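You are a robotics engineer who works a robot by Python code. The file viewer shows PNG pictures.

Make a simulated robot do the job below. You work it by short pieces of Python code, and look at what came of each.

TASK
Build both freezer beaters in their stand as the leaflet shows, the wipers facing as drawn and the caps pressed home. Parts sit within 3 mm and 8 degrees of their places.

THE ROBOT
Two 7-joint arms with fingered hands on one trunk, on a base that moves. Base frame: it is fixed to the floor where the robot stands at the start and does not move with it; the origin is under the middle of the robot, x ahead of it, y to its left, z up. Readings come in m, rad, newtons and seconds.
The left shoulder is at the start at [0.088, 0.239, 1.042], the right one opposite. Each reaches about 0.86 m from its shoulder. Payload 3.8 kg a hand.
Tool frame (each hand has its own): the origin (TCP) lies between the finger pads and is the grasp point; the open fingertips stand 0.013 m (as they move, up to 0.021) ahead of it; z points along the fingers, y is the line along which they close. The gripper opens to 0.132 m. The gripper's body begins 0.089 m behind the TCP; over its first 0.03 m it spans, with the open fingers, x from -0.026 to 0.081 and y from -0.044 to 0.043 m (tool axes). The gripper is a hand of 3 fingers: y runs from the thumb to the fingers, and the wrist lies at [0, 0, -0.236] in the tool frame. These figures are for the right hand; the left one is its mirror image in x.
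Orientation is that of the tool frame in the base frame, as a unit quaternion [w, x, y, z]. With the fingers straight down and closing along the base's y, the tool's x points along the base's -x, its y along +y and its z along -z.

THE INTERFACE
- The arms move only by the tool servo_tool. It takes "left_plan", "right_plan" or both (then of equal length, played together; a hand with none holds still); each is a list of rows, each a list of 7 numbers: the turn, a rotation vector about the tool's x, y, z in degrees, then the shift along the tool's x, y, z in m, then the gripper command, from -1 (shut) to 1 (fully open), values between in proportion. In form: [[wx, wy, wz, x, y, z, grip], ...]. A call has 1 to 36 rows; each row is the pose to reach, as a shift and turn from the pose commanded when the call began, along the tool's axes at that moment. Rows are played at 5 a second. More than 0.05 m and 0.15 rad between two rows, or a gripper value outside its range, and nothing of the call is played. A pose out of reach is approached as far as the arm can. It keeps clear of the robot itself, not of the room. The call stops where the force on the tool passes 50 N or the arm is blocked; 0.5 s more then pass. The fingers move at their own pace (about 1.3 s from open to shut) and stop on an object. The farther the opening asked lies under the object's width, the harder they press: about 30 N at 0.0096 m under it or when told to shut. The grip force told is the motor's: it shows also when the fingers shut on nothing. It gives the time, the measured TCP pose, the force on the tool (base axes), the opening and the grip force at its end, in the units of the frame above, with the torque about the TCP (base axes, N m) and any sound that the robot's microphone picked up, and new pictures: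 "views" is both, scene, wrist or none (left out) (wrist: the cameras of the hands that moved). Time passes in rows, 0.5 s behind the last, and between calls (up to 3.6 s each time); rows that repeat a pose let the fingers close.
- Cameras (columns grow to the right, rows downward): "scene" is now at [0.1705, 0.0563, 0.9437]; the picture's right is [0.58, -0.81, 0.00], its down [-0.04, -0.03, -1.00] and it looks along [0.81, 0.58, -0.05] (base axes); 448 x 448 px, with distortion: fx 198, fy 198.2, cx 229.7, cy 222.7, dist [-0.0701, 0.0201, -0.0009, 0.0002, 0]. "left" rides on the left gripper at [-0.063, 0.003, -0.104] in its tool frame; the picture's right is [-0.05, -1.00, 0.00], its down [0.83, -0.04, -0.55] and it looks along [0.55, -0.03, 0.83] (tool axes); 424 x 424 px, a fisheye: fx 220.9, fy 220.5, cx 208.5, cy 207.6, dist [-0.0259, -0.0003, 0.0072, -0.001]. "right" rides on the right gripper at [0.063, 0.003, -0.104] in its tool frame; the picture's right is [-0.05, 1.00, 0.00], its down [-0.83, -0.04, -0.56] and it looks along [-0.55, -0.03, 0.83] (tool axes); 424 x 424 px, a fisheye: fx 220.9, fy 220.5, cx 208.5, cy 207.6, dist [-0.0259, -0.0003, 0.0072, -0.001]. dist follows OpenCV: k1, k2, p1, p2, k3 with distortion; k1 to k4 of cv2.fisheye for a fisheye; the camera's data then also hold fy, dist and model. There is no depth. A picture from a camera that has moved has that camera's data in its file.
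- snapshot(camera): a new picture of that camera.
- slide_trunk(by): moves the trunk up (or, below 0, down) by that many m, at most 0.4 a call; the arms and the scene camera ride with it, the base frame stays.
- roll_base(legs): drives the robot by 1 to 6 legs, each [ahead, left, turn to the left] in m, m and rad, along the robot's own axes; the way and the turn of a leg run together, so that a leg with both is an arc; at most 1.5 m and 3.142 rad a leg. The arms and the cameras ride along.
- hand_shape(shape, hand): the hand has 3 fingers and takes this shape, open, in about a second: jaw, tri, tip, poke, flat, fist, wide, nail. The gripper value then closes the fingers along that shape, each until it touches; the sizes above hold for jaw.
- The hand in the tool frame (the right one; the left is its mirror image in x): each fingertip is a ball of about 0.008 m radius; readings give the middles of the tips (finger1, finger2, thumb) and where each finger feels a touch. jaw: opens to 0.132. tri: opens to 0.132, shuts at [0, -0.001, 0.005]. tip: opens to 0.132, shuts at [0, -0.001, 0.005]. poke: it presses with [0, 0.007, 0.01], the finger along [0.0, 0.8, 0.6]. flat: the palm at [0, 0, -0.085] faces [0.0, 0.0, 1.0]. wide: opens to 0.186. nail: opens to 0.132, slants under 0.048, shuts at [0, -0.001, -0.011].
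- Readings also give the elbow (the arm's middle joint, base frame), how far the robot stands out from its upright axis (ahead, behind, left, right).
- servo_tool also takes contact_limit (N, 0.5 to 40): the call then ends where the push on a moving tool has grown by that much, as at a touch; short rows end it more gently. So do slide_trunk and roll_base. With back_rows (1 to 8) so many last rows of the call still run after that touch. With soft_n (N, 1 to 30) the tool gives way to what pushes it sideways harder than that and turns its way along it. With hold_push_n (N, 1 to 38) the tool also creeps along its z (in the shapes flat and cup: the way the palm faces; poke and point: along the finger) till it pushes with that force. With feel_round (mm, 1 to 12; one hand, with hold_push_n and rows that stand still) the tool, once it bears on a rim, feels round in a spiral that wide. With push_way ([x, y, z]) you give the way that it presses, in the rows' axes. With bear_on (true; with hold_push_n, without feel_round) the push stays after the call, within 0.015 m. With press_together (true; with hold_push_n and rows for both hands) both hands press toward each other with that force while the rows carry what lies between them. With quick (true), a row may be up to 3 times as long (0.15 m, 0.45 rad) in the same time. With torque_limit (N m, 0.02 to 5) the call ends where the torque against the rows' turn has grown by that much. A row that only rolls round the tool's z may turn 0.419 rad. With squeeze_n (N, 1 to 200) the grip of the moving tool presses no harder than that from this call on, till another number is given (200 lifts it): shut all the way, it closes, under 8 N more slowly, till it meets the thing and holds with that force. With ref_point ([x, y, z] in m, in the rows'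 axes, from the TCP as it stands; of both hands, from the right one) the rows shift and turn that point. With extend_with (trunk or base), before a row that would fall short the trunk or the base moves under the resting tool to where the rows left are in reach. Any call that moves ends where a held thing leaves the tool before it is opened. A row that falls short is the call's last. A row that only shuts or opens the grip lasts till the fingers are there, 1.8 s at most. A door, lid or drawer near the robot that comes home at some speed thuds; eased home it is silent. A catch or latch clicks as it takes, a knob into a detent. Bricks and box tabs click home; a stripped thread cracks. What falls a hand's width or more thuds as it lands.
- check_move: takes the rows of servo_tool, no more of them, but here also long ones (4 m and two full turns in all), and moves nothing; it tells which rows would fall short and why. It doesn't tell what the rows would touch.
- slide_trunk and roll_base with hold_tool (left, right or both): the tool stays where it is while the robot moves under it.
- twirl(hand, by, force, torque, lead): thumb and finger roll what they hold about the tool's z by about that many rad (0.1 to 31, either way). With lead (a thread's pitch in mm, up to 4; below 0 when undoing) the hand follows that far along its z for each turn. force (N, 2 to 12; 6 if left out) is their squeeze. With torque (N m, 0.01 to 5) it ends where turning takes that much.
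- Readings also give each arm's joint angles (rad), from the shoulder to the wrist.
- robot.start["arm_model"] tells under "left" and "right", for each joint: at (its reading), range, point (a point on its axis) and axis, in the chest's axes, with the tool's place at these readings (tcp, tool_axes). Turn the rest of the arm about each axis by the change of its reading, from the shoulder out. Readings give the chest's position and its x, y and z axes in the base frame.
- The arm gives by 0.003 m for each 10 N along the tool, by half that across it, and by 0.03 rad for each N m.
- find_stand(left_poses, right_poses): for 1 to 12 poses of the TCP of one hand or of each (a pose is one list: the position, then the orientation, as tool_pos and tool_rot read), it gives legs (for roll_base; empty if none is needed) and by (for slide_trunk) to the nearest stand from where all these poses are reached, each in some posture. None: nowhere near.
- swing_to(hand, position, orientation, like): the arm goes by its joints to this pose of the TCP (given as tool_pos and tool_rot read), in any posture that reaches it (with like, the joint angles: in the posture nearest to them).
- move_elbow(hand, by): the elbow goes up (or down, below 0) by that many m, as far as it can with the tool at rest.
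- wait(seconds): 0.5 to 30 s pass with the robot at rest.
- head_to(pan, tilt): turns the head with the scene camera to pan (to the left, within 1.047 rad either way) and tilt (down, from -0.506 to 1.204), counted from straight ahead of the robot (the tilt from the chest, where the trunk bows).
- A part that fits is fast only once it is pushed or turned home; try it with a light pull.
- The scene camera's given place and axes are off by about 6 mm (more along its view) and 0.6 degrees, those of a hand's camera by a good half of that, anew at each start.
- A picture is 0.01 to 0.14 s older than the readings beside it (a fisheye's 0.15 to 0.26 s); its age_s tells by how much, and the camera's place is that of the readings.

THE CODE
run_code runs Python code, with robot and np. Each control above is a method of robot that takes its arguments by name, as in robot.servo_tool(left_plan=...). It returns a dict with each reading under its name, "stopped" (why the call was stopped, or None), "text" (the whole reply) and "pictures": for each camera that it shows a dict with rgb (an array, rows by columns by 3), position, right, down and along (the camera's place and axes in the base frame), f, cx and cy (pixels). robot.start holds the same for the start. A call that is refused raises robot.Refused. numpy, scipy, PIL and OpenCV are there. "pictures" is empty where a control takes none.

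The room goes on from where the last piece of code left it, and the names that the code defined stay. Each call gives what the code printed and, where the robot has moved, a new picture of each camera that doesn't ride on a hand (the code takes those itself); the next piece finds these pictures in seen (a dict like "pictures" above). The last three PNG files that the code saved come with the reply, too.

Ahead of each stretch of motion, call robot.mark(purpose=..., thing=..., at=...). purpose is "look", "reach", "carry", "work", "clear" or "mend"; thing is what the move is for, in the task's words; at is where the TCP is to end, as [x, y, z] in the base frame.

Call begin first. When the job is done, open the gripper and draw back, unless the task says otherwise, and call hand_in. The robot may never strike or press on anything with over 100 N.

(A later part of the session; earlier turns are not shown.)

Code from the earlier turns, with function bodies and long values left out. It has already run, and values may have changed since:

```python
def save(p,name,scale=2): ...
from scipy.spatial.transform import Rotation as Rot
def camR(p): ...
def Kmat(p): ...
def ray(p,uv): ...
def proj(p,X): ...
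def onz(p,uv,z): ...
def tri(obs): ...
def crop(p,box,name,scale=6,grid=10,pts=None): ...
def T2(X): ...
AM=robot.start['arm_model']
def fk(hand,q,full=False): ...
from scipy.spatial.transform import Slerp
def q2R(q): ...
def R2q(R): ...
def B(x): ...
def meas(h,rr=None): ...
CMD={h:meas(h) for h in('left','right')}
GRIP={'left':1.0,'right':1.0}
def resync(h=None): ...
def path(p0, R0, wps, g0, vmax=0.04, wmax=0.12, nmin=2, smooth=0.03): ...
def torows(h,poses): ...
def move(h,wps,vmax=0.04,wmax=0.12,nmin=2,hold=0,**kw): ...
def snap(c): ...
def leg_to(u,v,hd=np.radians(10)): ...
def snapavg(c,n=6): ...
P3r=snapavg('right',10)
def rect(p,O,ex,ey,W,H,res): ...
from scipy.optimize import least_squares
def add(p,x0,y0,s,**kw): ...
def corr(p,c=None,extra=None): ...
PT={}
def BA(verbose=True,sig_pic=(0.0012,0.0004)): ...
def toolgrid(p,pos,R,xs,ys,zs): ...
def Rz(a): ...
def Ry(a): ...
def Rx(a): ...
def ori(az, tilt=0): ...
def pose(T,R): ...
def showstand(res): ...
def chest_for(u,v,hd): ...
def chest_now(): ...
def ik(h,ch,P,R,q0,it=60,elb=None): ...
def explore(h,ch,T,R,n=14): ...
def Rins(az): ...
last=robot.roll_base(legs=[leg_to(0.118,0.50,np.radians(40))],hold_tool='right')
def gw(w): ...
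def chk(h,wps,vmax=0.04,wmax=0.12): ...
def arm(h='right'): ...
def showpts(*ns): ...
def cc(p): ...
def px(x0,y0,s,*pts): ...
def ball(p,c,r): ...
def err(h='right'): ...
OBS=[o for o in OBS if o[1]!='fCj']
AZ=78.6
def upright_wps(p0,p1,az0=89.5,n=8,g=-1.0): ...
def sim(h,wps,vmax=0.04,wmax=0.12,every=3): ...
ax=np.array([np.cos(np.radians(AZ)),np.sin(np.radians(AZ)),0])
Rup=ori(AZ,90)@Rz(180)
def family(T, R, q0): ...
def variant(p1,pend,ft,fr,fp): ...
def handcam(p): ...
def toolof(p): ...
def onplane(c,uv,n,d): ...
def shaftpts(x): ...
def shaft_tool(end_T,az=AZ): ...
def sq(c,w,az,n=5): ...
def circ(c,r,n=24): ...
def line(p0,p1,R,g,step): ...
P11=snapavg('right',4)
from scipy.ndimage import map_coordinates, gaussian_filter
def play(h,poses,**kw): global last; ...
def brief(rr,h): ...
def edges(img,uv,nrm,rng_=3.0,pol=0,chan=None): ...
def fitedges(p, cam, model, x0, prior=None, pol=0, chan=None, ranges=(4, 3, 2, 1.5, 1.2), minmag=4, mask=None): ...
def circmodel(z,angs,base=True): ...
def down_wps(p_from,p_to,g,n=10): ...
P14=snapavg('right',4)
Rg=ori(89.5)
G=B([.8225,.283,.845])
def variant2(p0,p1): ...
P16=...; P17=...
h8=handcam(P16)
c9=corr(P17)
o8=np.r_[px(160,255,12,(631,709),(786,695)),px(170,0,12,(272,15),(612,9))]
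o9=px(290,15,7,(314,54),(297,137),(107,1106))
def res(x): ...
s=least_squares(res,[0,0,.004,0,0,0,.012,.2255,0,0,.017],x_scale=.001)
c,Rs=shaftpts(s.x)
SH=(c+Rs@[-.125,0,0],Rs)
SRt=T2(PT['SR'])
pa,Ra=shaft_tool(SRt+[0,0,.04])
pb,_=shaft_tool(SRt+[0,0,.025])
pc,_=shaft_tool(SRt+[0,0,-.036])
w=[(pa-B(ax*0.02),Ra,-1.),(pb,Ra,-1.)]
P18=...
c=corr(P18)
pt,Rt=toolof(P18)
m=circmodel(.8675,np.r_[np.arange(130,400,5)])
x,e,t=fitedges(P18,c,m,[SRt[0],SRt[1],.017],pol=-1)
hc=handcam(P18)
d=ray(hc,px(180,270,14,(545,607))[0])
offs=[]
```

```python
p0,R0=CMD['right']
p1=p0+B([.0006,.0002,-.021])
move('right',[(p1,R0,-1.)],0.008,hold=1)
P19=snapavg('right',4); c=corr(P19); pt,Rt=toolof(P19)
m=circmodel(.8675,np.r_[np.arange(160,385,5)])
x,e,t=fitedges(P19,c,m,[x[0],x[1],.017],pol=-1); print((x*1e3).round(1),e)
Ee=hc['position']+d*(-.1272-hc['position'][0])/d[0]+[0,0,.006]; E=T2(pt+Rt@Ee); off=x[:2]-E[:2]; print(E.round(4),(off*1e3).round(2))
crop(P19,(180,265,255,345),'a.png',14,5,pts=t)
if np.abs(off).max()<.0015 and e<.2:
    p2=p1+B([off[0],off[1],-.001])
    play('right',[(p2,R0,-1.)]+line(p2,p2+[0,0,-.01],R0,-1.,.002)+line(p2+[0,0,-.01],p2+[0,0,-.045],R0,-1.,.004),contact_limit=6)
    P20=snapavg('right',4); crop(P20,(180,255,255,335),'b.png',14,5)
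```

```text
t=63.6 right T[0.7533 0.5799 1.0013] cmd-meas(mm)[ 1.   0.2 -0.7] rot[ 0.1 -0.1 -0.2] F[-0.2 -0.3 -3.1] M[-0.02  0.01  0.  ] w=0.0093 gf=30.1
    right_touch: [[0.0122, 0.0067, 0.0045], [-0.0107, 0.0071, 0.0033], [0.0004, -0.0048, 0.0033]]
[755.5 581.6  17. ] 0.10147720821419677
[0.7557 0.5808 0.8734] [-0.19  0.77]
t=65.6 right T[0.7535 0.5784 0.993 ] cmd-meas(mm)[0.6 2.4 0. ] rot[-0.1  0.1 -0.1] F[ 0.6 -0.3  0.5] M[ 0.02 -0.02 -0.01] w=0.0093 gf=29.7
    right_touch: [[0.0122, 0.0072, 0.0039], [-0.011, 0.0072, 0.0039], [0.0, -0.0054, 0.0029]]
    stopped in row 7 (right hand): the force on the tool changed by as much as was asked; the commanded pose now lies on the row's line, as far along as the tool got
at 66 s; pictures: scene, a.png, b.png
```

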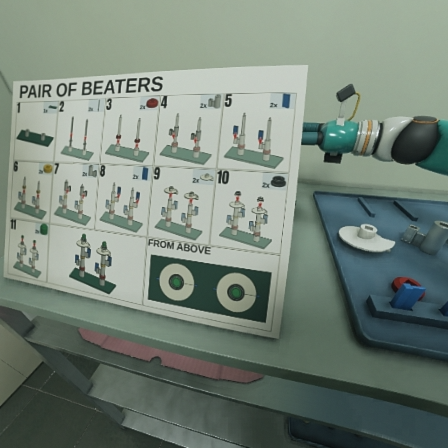

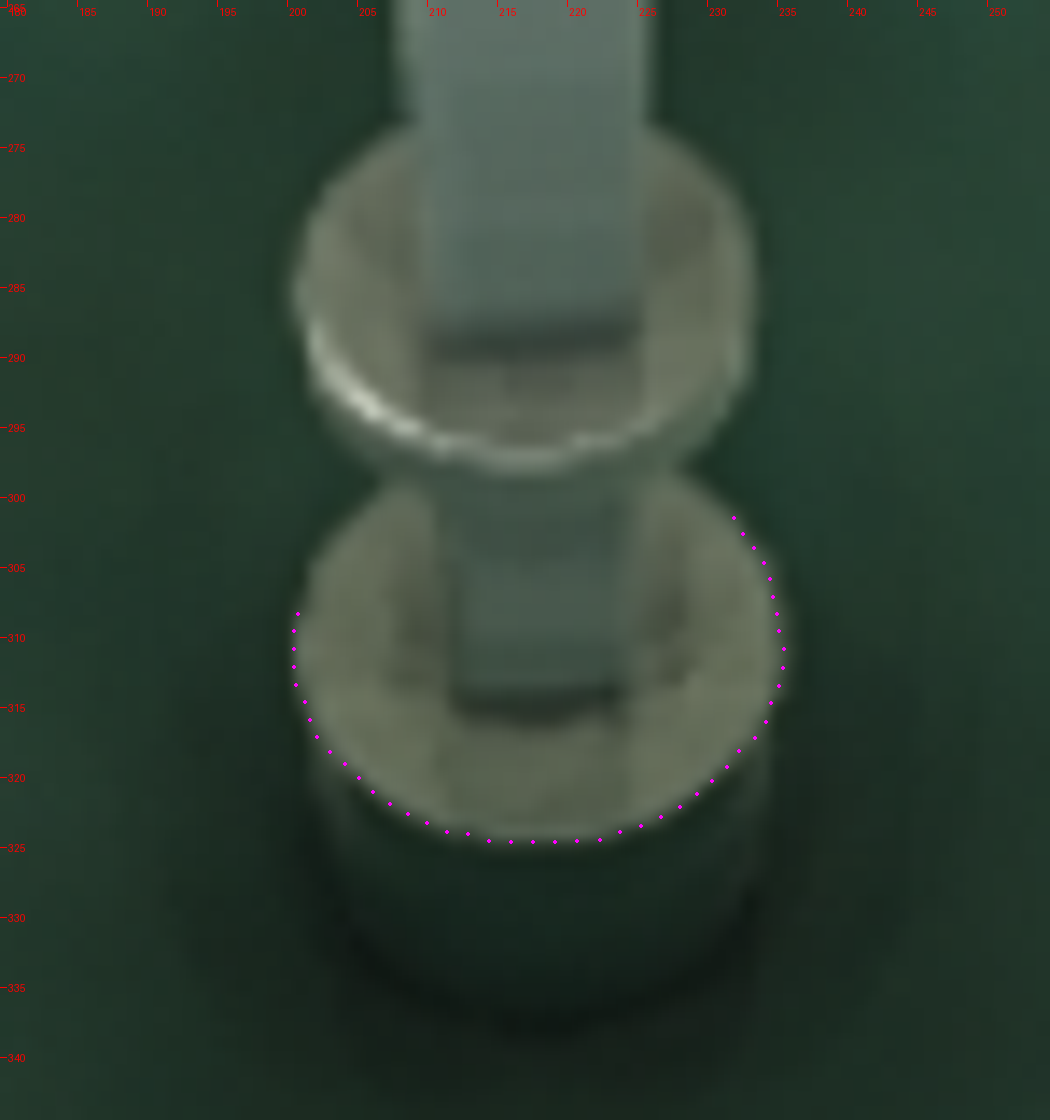

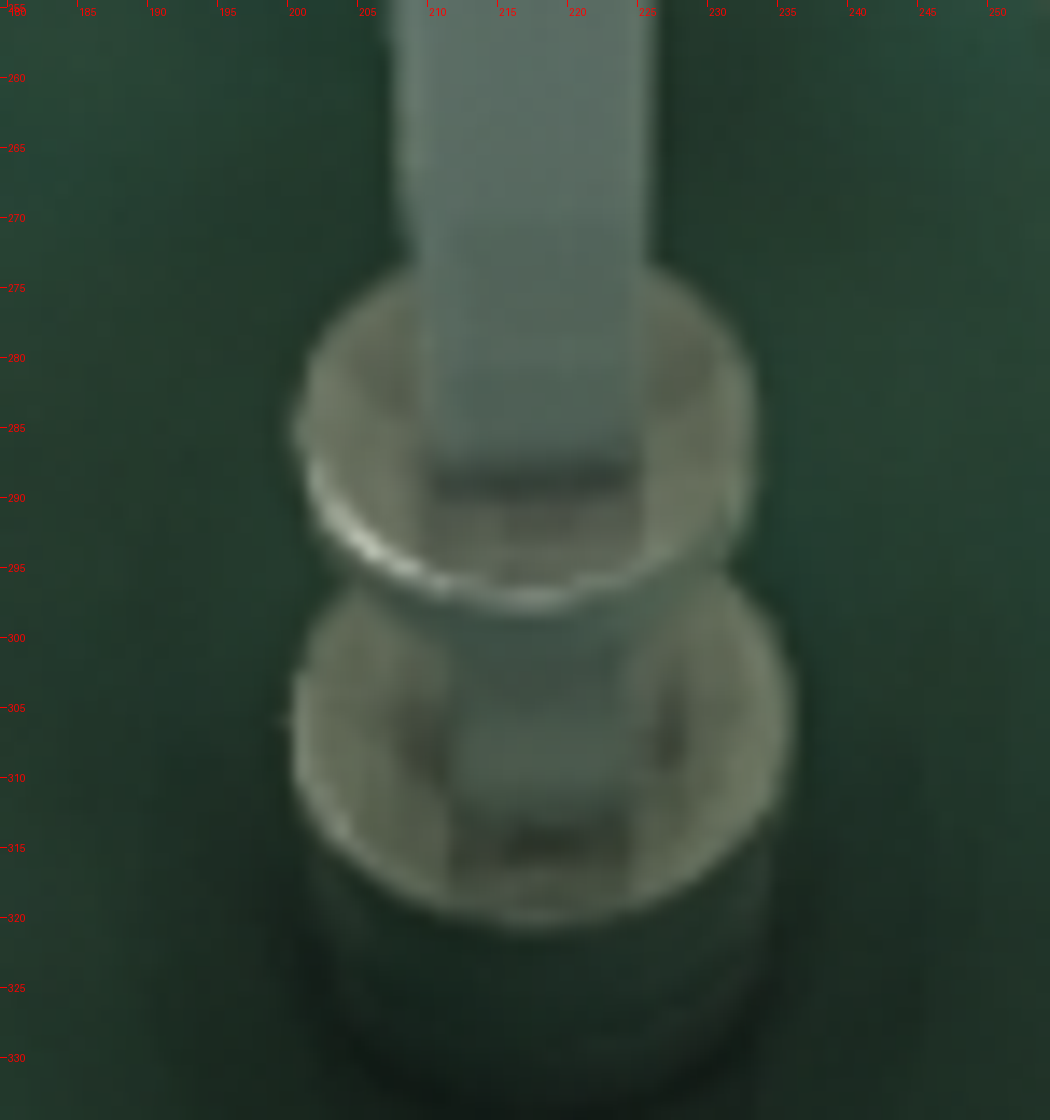

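```python
def sockoff(P_,x0,endpx,xe=-.1265):
    c=corr(P_); pt,Rt=toolof(P_); hc=handcam(P_); d=ray(hc,endpx)
    Ee=hc['position']+d*(xe-hc['position'][0])/d[0]+[0,0,.006]; E=T2(pt+Rt@Ee)
    x,e,t=fitedges(P_,c,circmodel(E[2],np.r_[np.arange(160,385,5)]),[x0[0],x0[1],.017],pol=-1)
    print((x*1e3).round(1),round(e,2),E.round(4),'off',((x[:2]-E[:2])*1e3).round(2)); return x[:2]-E[:2]
sockoff(P11,[.7847,.7191],[216.1,313.1])
off=sockoff(P20,x,[218.1,313.6])
for P_ in(P18,P19,P20): print(T2(toolof(P_)[0]).round(4),T2(P_['state']['right_tool_pos']).round(4))
print(T2(CMD['right'][0]))
```

```text
[784.9 720.   17.1] 0.1 [0.7837 0.7194 0.8659] off [1.13 0.58]
[756.3 583.2  17.2] 0.11 [0.7553 0.5799 0.8661] off [1.01 3.31]
[0.7535 0.5793 1.0216] [0.7532 0.5794 1.0228]
[0.7538 0.5778 1.0007] [0.7533 0.5799 1.0013]
[0.7534 0.578  0.9927] [0.7535 0.5784 0.993 ]
[0.75411317 0.58086639 0.993     ]
at 66 s; pictures: none, as the robot has not moved
```

```python
p0,R0=CMD['right']
p1=p0+B([.0003,.001,.0025]); p2=p0+B([.0009,.0031,.0025]); p3=p2+[0,0,-.012]
play('right',[(p1,R0,-1.),(p2,R0,-1.),(p2,R0,-1.)]+line(p2,p3,R0,-1.,.002)+line(p3,p3+[0,0,-.032],R0,-1.,.004),contact_limit=6)
P21=snapavg('right',4); crop(P21,(180,255,255,335),'a.png',14,5)
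print(T2(toolof(P21)[0]))
```

```text
t=69.7 right T[0.7529 0.5822 0.9571] cmd-meas(mm)[2.1 1.8 0. ] rot[-0.1  0.  -0. ] F[0.1 0.1 2. ] M[-0.03  0.02  0.  ] w=0.0091 gf=29.7
    right_touch: [[0.0121, 0.0068, 0.005], [-0.0114, 0.0071, 0.0036], [0.0008, -0.0043, 0.0028]]
    stopped in row 17 (right hand): the force on the tool changed by as much as was asked; the commanded pose now lies on the row's line, as far along as the tool got
[0.7532116  0.58186637 0.95657883]
at 70 s; pictures: scene, a.png
```

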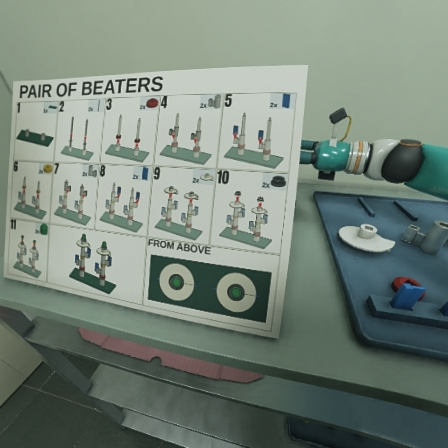

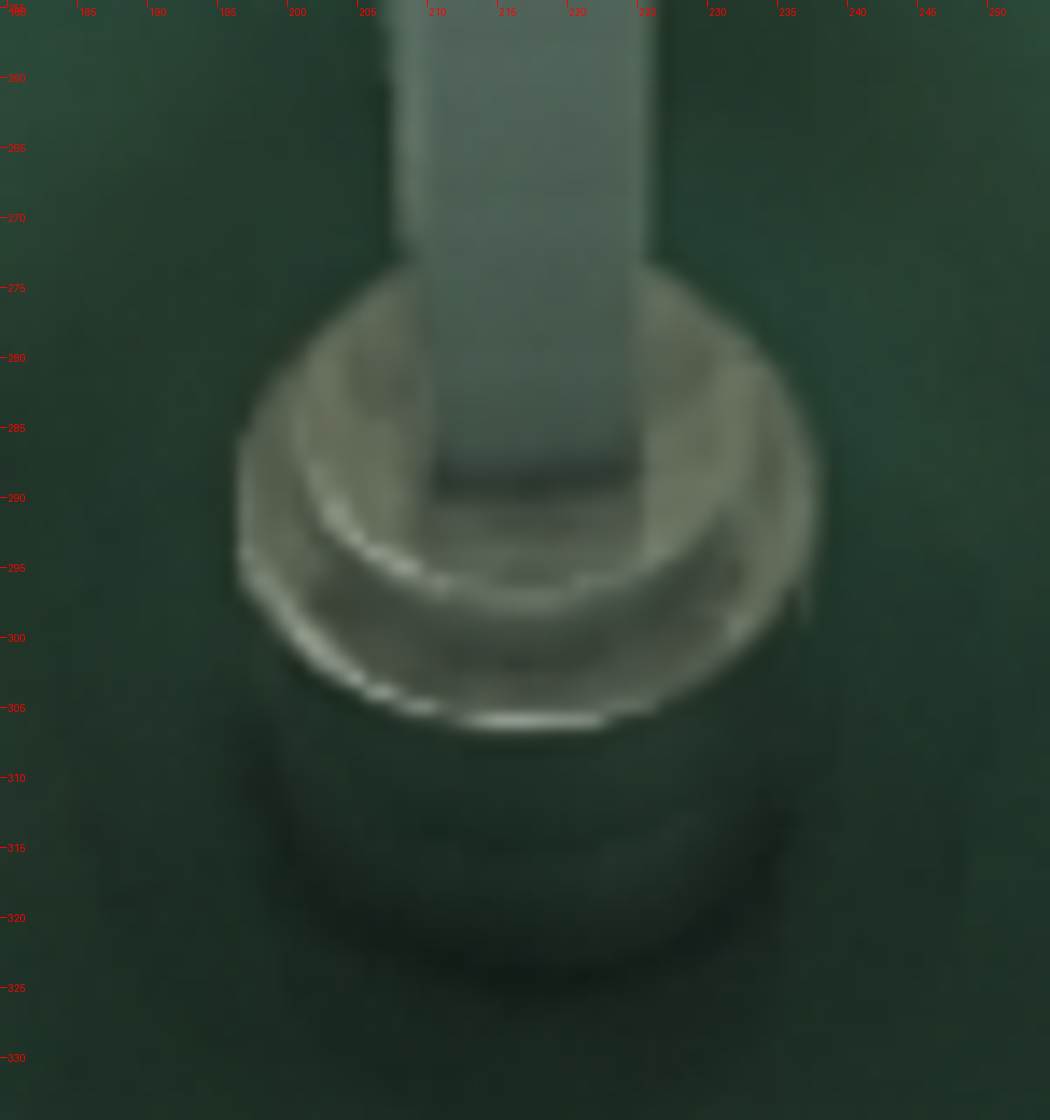

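```python
p0,R0=CMD['right']
robot.mark(purpose="clear",thing="second shaft",at=list(B([.715,.46,1.03])))
play('right',[(p0,R0,gw(.036))])
move('right',[(p0-B(ax)*.045+[0,0,.01],R0,gw(.04)),(B([.70,.46,1.03]),Rup,gw(.09))],0.035); arm()
P22=snapavg('right',6); crop(P22,(0,0,424,424),'a.png',3,20)
```

```text
t=71.1 right T[0.7532 0.5823 0.9569] cmd-meas(mm)[1.9 1.7 0.2] rot[-0.1  0.2  0.1] F[0.1 0.6 0.1] M[-0.01  0.    0.03] w=0.0367 gf=0.0
t=73.0 right T[0.6985 0.4584 1.0296] cmd-meas(mm)[1.5 1.6 0.4] rot[ 0.2  0.1 -0.4] F[0.1 0.2 0.2] M[-0.   -0.02  0.01] w=0.086 gf=0.0
q [0.08, 1.014, 0.12, 1.778, 2.438, -0.733, 0.208] elbow [0.404 0.067 1.006] chest [0.108 0.495 1.179]
at 73 s; pictures: scene, a.png
```

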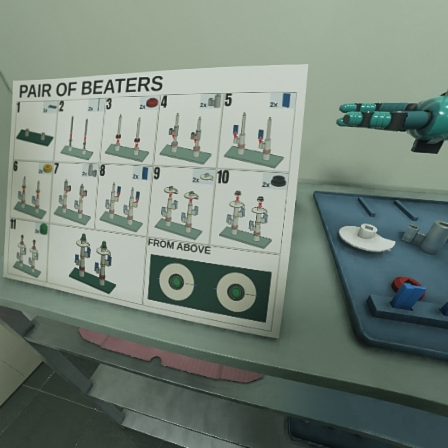

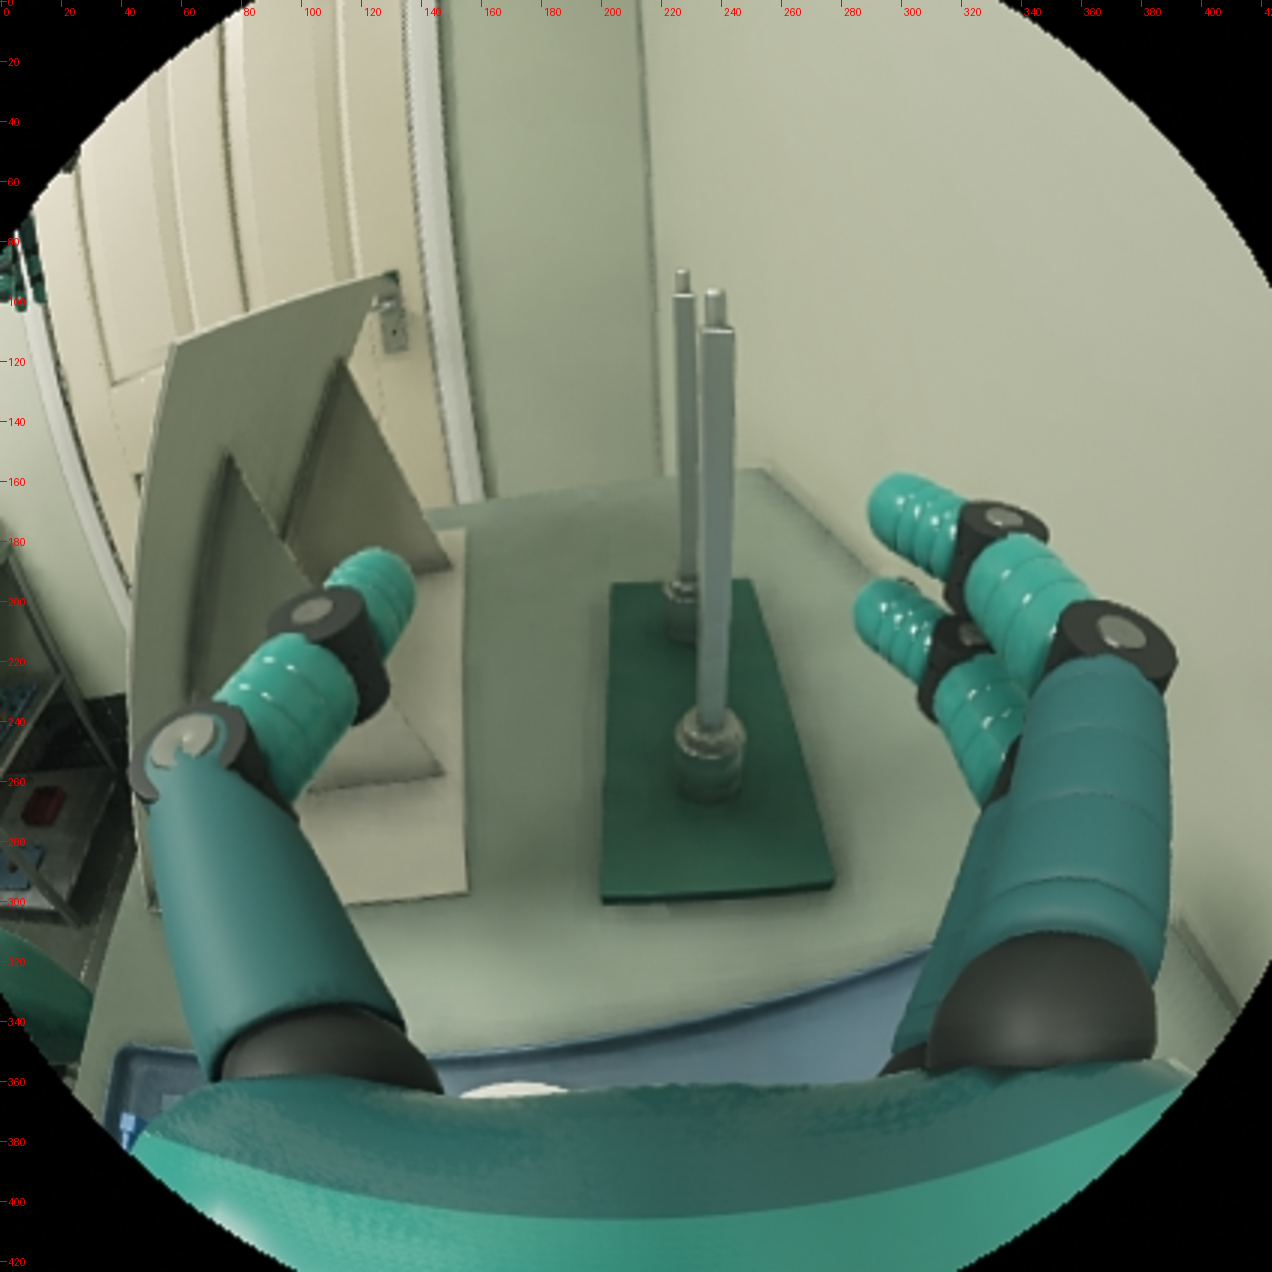

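```python
crop(P22,(210,82,260,122),'a.png',20,5)
crop(P22,(190,180,290,310),'b.png',8)
robot.mark(purpose="reach",thing="first red ring",at=list(B([.534,.37,.84])))
last=robot.hand_shape(shape='tip',hand='right'); GRIP['right']=1.0
print(last['right_fingertips'],last['right_width'],last['right_shape'])
P23=snap('right'); crop(P23,(0,0,424,424),'c.png',2,20)
```

```text
[[0.0119, 0.0746, 0.0054], [-0.0124, 0.0729, 0.0063], [0.0003, -0.0752, 0.0047]] 0.1318 tip
at 74 s; pictures: scene, a.png, b.png, c.png
```

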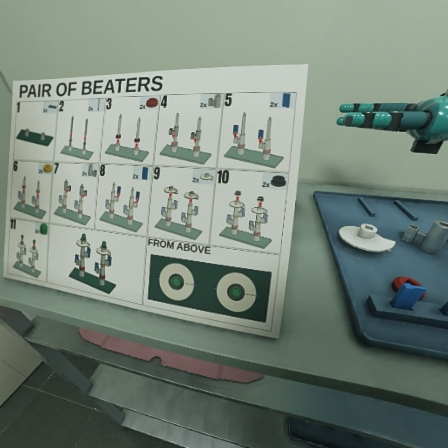

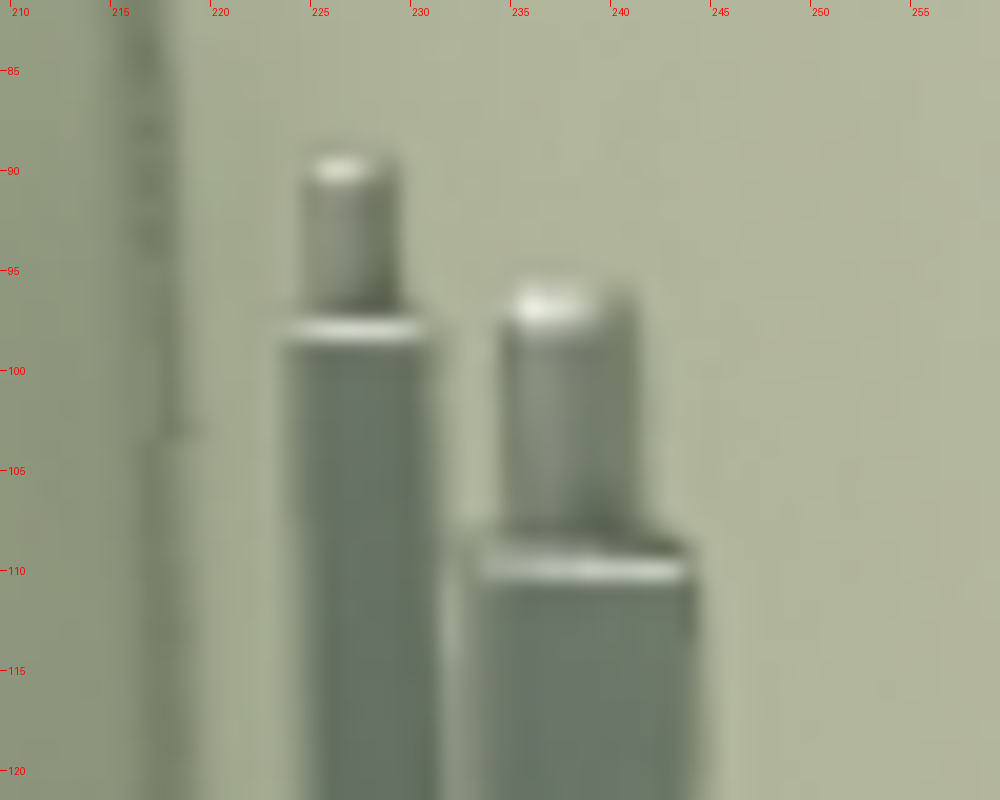

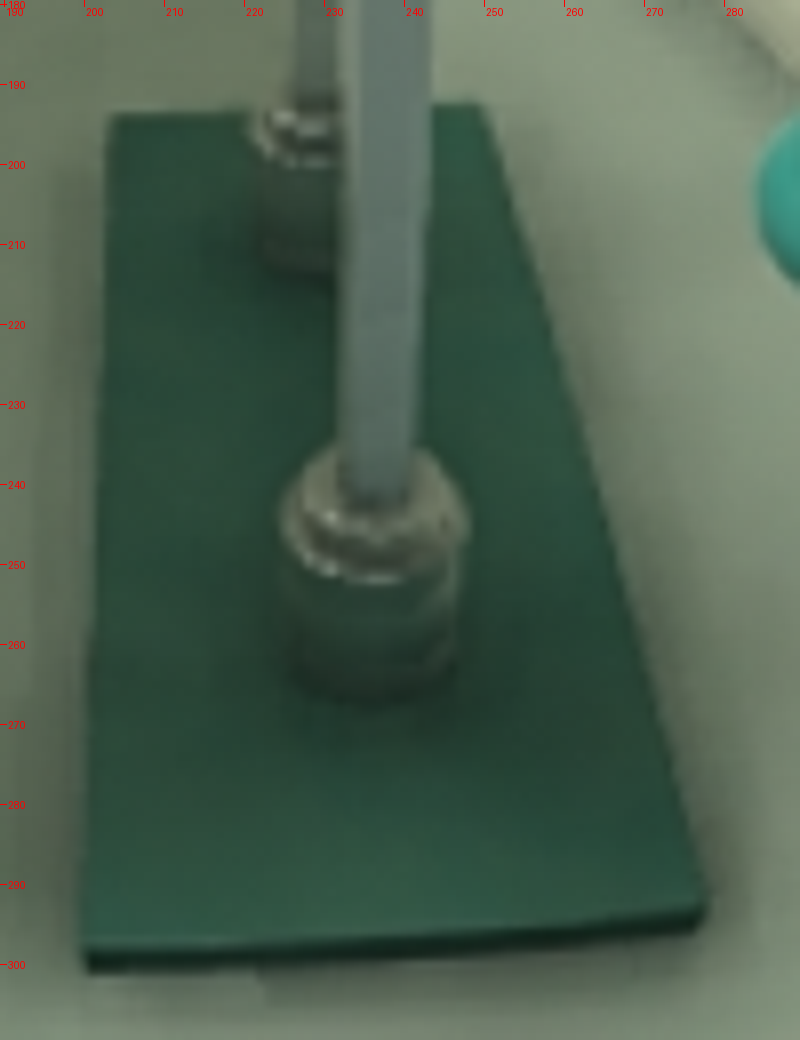

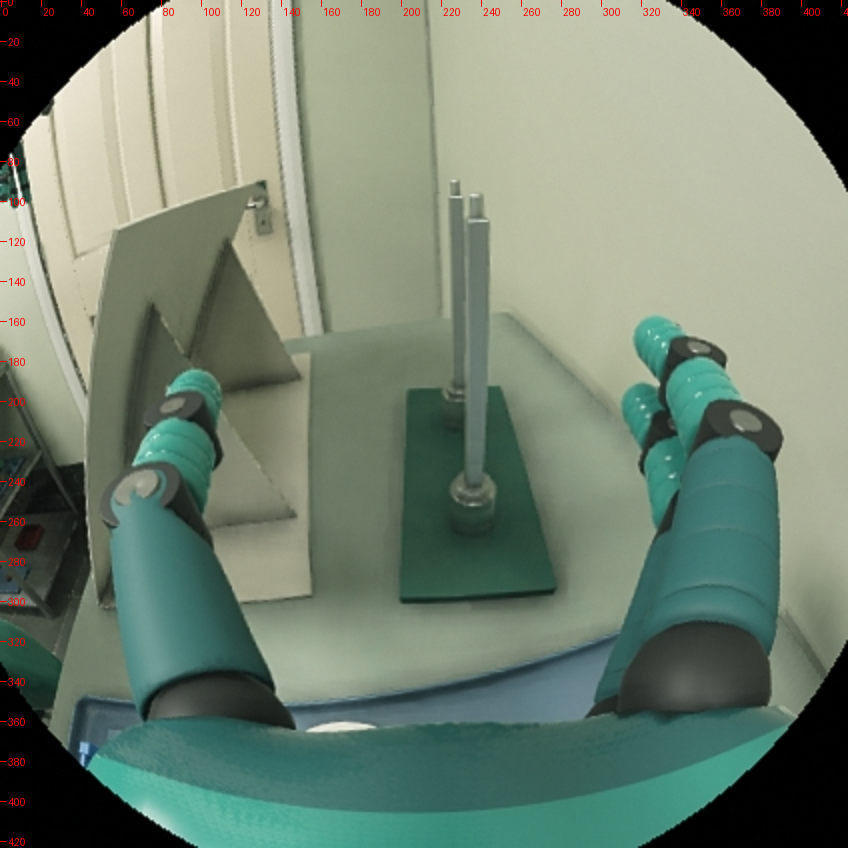

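```python
add(P22,190,180,8,stFR=(82,948),stBR=(708,903),stFL=(110,117),stBL=(484,102))
add(P14,0,0,3,A2=(1136,206),C2=(1212,511),R1=(1229,641),SR=(779,1001),stBR=(709,886))
names,cov=BA(sig_pic=(0.0015,0.001)); showpts('SR','SL','R1','R2','Y1')
c=cc(P22); axb=B(ax)
for n,S_,sh,tp in[('R',PT['SR'],(578,580),(570,300)),('L',PT['SL'],(358,340),(350,165))]:
    print(n,T2(onplane(c,px(210,82,20,sh)[0],axb,S_@axb-.006)).round(4),T2(onplane(c,px(210,82,20,tp)[0],axb,S_@axb)).round(4))
SRt=T2(PT['SR']); SLt=T2(PT['SL'])
def cylpts(c,r,z0,z1):
    a=np.linspace(0,2*np.pi,max(8,int(r*1200)),endpoint=False); out=[]
    for z in np.linspace(z0,z1,max(2,int((z1-z0)/.006))): out.append(np.c_[c[0]+r*np.cos(a),c[1]+r*np.sin(a),z+0*a])
    for rr_ in np.arange(0,r,.008): out.append(np.c_[c[0]+rr_*np.cos(a),c[1]+rr_*np.sin(a),z1+0*a])
    return np.vstack(out)
def boxpts(lo,hi):
    return np.stack(np.meshgrid(*[np.linspace(lo[k],hi[k],max(2,int((hi[k]-lo[k])/.005))) for k in range(3)]),-1).reshape(-1,3)
OB={}
s_,v_=np.meshgrid(np.linspace(0,1,40),np.linspace(.543,.965,60))
OB['leaflet']=np.c_[(.432+.148*s_).ravel(),v_.ravel(),(.825+.262*s_).ravel()]
OB['SR']=cylpts(SRt,.0085,.83,1.072); OB['SL']=cylpts(SLt,.0085,.83,1.072)
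for n,r_ in dict(R1=.0165,R2=.0165,Y1=.015,Y2=.015,K1=.017,K2=.017,G1=.011,G2=.011,C1=.012,C2=.012,C3=.012,C4=.012,A1=.012,A2=.012).items():
    t=T2(PT[n]); OB[n]=cylpts(t,r_,.826,t[2])
    if n[0]=='A': OB[n]=np.vstack([OB[n],cylpts(t,.043,.826,.853)])
    if n[0]=='C':
        ts=T2(PT[n+'s']) if n+'s' in PT else T2(onz(cc(P3r),px(35,85,8,(702,1359))[0],.857))
        OB[n]=np.vstack([OB[n],cylpts(ts,.009,.826,.857),cylpts((ts+t)/2,.006,.826,.85)]); print(n,t.round(4),ts.round(4),round(np.degrees(np.arctan2(*(ts-t)[1::-1])),1),np.linalg.norm((ts-t)[:2]).round(4))
for n in('W1','W2','W3','W4'):
    t=T2(PT[n]); OB[n]=boxpts([t[0]-.004,t[1]-.02,.835],[t[0]+.004,t[1]+.004,t[2]]); print(n,t.round(4))
OB['rack']=boxpts([.481,.215,.83],[.503,.435,.838])
OB['rim']=np.vstack([boxpts([.44,-.024,.83],[.865,-.019,.838]),boxpts([.44,.457,.83],[.865,.462,.838]),boxpts([.86,-.024,.83],[.865,.46,.838]),boxpts([.44,-.024,.83],[.445,.46,.838])])
from scipy.spatial import cKDTree
def handspheres(g):
    w=(g+1)/2*.132; out=[]
    for x_,sg in((.012,1),(-.012,1),(0,-1)):
        ch_=np.array([[x_,sg*(w/2+.008),.004],[x_,sg*(w/2+.022-.1*w),-.012],[x_,sg*(.046+.17*w),-.04],[x_,sg*.034,-.085]])
        for a,b in zip(ch_[:-1],ch_[1:]): out+=[np.r_[a+(b-a)*t,.009 if a[2]>-.03 else .012] for t in(0,.33,.67)]
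    out+=[[0,y_,z_,.028] for y_ in(-.018,0,.018) for z_ in(-.113,-.125)]+[[.066,0,-.108,.018],[.045,0,-.115,.008],[-.036,0,-.115,.012],[-.036,0,-.14,.012]]+[[0,0,z_,.036] for z_ in(-.16,-.19)]+[[0,0,-.236,.045]]
    return np.array(out)
def clear(poses,skip=(),h='right',q0=None,ch=None,show=4,witharm=True):
    q=np.array(last[h+'_joint angles'] if q0 is None else q0); ch=ch or chest_now(); best={}; mq=9; bad=[]; rg=np.array(AM[h]['range'])
    trees={k:cKDTree(v) for k,v in OB.items() if k not in skip}
    for i,(p,R,g) in enumerate(poses):
        Hs=handspheres(g); C=T2(p+Hs[:,:3]@R.T); rad=Hs[:,3]
        if witharm:
            q,e,pts=ik(h,ch,p,R,q)
            if e>1e-3: bad.append((i,round(e,3)))
            mq=min(mq,np.minimum(q-rg[:,0],rg[:,1]-q).min())
            A=np.vstack([np.linspace(pts[1],pts[3],8),np.linspace(pts[3],pts[5],8)]); C=np.vstack([C,A]); rad=np.r_[rad,[.05]*16]
        for k,t in trees.items():
            d=(t.query(C)[0]-rad).min()
            if d<best.get(k,(9,))[0]: best[k]=(d,i)
        d=(.965-C[:,0]-rad).min()
        if d<best.get('wall',(9,))[0]: best['wall']=(d,i)
    print('clearance',[(k,round(v[0]*1e3),v[1]) for k,v in sorted(best.items(),key=lambda a:a[1][0])[:show]],'of',len(poses),*(('qend',q.round(2),'elbow',pts[3].round(2),'margin',round(mq,2),'ikfail',bad) if witharm else ()))
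    return min(v[0] for v in best.values()),q
R1t=T2(PT['R1'])
Rm=Slerp([0,1],Rot.from_matrix([Rup,ori(0)]))
w=[(B([.66,.40,1.02]),Rm(.35).as_matrix(),gw(.09)),(B([.56,.37,.96]),Rm(.9).as_matrix(),gw(.06)),(B([R1t[0],R1t[1],.89]),ori(0),gw(.05))]
print(np.degrees(Rot.from_matrix(Rup.T@ori(0)).magnitude()))
clear(path(*CMD['right'],w+[(B([R1t[0],R1t[1],.84]),ori(0),gw(.05))],1.0,.04,.135)); chk('right',w+[(B([R1t[0],R1t[1],.84]),ori(0),gw(.05))],.04,.135)
```

```text
scene [-0.13 -0.05  0.55] [2.1 2.9 7. ] +- [0.12 0.1  0.1 ] [1.  1.3 1. ]
left [-0.18  0.19  0.41] [-0.5 -0.1 -4.2] +- [0.25 0.18 0.21] [1.5 1.5 1.7]
right [0.14 0.24 0.13] [-2.6  1.5  3.2] +- [0.09 0.09 0.1 ] [0.7 0.7 1. ]
rms 0.33319725113401716 [(11, 'A2', array([ 1. , -0.6])), (12, 'W4', array([-0.2, -1. ]))]
SR [0.7558 0.5836 0.868 ] [0.5 1.  1. ]
SL [0.7835 0.721  0.8681] [0.7 1.4 1.2]
R1 [0.5336 0.3698 0.8406] [0.6 0.7 1. ]
R2 [0.7326 0.0112 0.8411] [1.5 0.8 1.3]
Y1 [0.4997 0.1385 0.8364] [0.8 0.7 1.1]
R [0.7537 0.5779 1.0562] [0.7555 0.5837 1.0708]
L [0.7814 0.7153 1.056 ] [0.7829 0.7211 1.0708]
C1 [0.5233 0.031  0.881 ] [0.4907 0.0227 0.8583] -165.7 0.0336
C2 [0.6408 0.2821 0.881 ] [0.6646 0.306  0.8582] 45.2 0.0338
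C3 [0.7405 0.0969 0.8819] [0.738  0.0633 0.8563] -94.2 0.0337
C4 [0.8074 0.0866 0.8814] [0.8417 0.0969 0.857 ] 16.6 0.0358
W1 [0.4925 0.4082 0.8768]
W2 [0.4925 0.354  0.8765]
W3 [0.492  0.2987 0.8753]
W4 [0.4909 0.244  0.8756]
126.78605330812758
clearance [('R1', 8, 19), ('rack', 10, 19), ('W1', 16, 19), ('W3', 28, 19)] of 20 qend [ 0.44  1.35 -0.55  2.3   1.24 -1.51 -0.1 ] elbow [0.48 0.08 1.1 ] margin 0.16 ikfail []
check: 20 every row is in reach
right fingertips at the last pose, as now bent (base frame): [[0.436, 0.525, 0.835], [0.46, 0.529, 0.834], [0.474, 0.381, 0.835]]
at 74 s; pictures: scene
```

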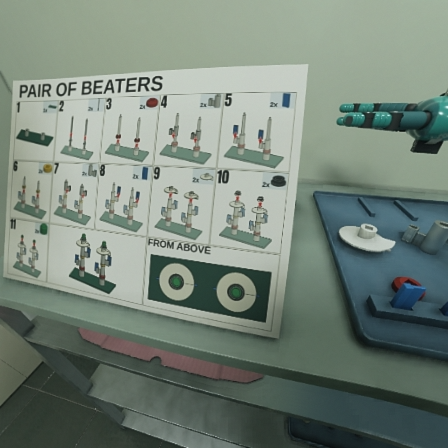

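```python
move('right',w,0.04,0.135,hold=1); arm(); print(last['right_fingertips'])
P24=snapavg('right',6); crop(P24,(0,0,424,424),'a.png',3,20,pts=proj(corr(P24),[PT[n] for n in ['R1','K1','W1','W2','W3','A1','C2']]))
```

```text
t=78.1 right T[0.532  0.3686 0.8886] cmd-meas(mm)[1.6 1.2 1.4] rot[ 0.2 -0.1  0.1] F[-0.7  0.3  0.8] M[ 0.01 -0.01  0.03] w=0.0504 gf=0.0
q [0.492, 1.417, -0.464, 2.353, 1.384, -1.573, -0.07] elbow [0.48  0.078 1.129] chest [0.107 0.494 1.18 ]
[[0.012, 0.0332, 0.0041], [-0.0128, 0.033, 0.006], [0.0001, -0.0344, 0.0032]]
at 78 s; pictures: scene, a.png
```

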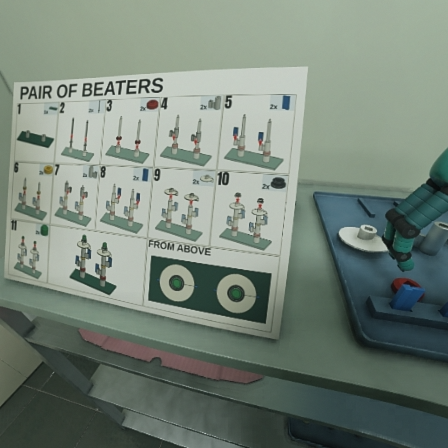

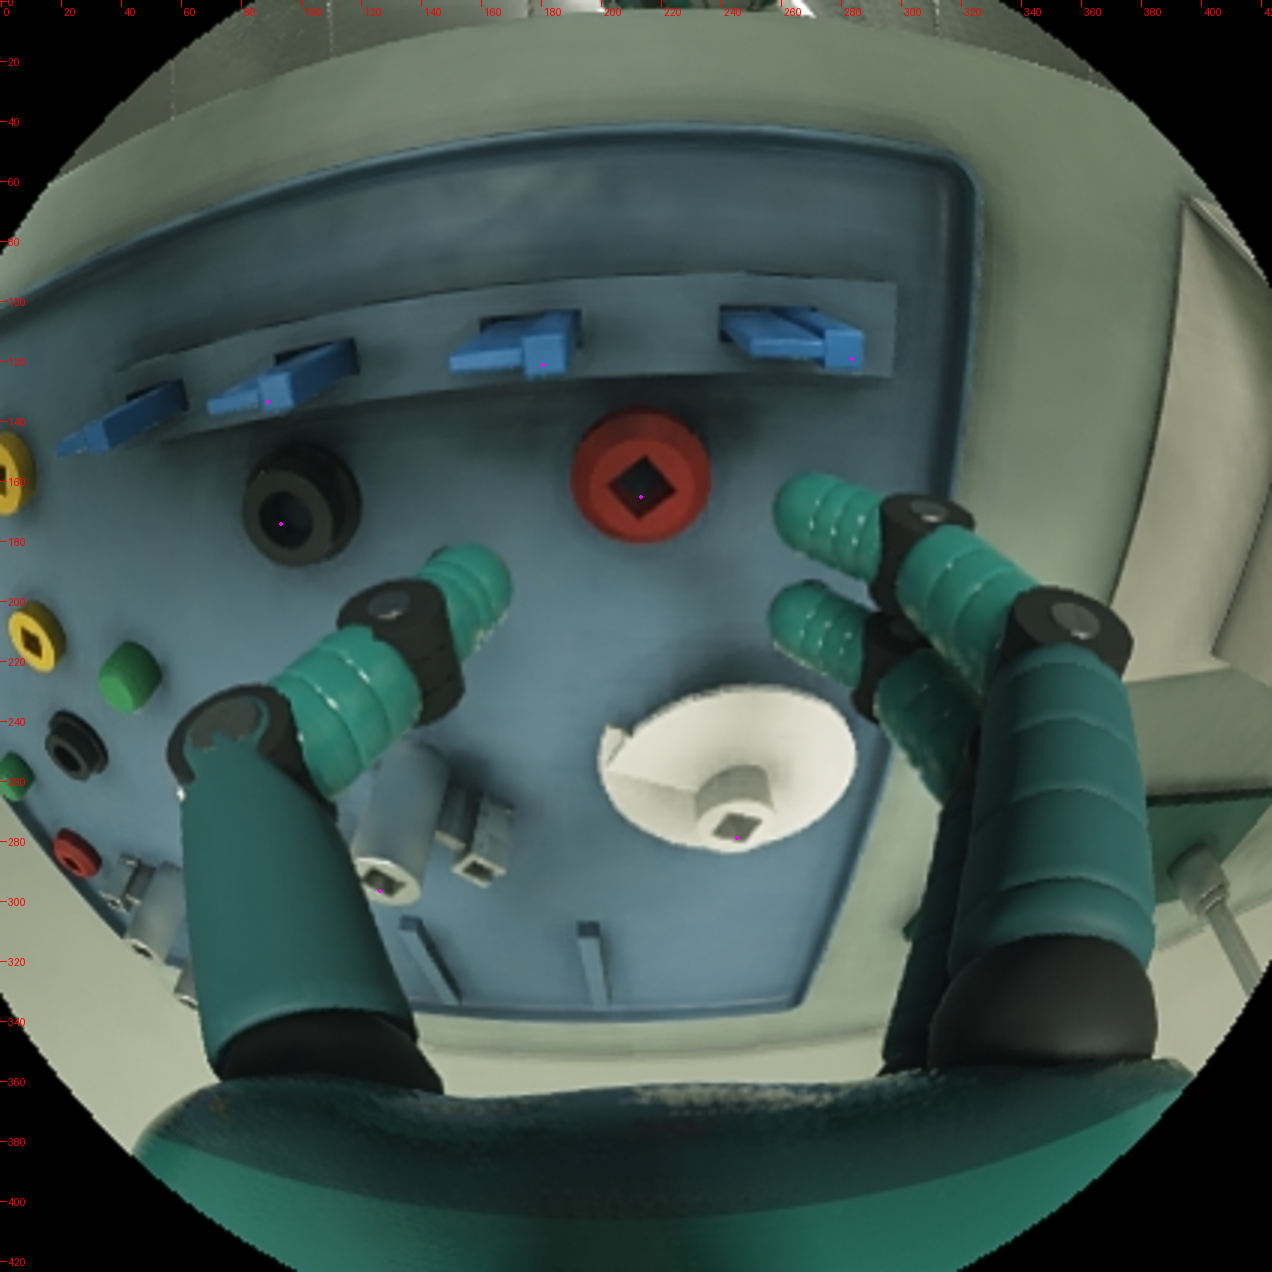

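```python
def sqmodel(z,w=None,frame=B,ts=np.linspace(-.32,.32,7),sides=(0,1,2,3)):
    def m(x):
        ww=x[3] if w is None else w; P=[];N=[]
        for k in sides:
            a=x[2]+k*np.pi/2; n=np.array([np.cos(a),np.sin(a),0]); t=np.array([-n[1],n[0],0])
            P+=[np.array([x[0],x[1],z])+n*ww/2+t*ww*s for s in ts]; N+=[n]*len(ts)
        return frame(np.array(P)),frame(np.array(N))
    return m
def fitsq(P_,c,x0,z,yaws=None,frame=B,pol=1,w=None,chan=None,search=.003,sides=(0,1,2,3)):
    best=None; g=P_['rgb'].astype(float); g=g.mean(2) if chan is None else g@np.array(chan,float)
    m=sqmodel(z,w,frame,sides=sides); d=np.arange(-search,search+1e-9,.00075)
    for yw in (np.arange(0,90,9) if yaws is None else yaws):
        X,N=sqmodel(z,None,frame,sides=sides)([x0[0],x0[1],np.radians(yw),w or .0126])
        off=frame(np.array([[a,b,0] for a in d for b in d])); XX=X[None]+off[:,None]
        uo=proj(c,XX+.001*N); ui=proj(c,XX-.001*N)
        dd=pol*(map_coordinates(g,[uo[...,1],uo[...,0]],order=1)-map_coordinates(g,[ui[...,1],ui[...,0]],order=1))
        sc=(np.sign(dd)*np.sqrt(np.abs(dd))).mean(1); i=sc.argmax()
        if best is None or sc[i]>best[0]: best=(sc[i],x0[0]+d[i//len(d)],x0[1]+d[i%len(d)],np.radians(yw))
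    x,e,t=fitedges(P_,c,m,[*best[1:],w or .0126],prior=[.01,.01,.5,.002],pol=pol,chan=chan,ranges=(2,1.5,1.2,1.0),minmag=2)
    return x,e,t
RED=[1,0,0]
c=corr(P24); pts=[]
for n,ch_ in(('R1',RED),('A1',None),('C2',None)):
    t_=T2(PT[n]); x,e,t=fitsq(P24,c,t_,t_[2],chan=ch_,search=.0045); print(n,(x[:2]*1e3).round(1),round(np.degrees(x[2]),1),round(x[3]*1e3,2),round(e,2)); pts.append(t)
    OBS.append((P24,n,proj(c,B([x[0],x[1],t_[2]]))))
crop(P24,(135,90,305,190),'a.png',8,pts=pts[0]); crop(P24,(0,110,130,300),'b.png',6); crop(P24,(105,220,295,310),'c.png',7,pts=np.vstack(pts[1:]))
```

```text
R1 [531.2 369.9] 36.9 12.29 0.07
A1 [632.6 394.7] 64.7 12.21 0.12
C2 [635.9 284.5] 45.9 11.87 0.1
at 78 s; pictures: a.png, b.png, c.png
```

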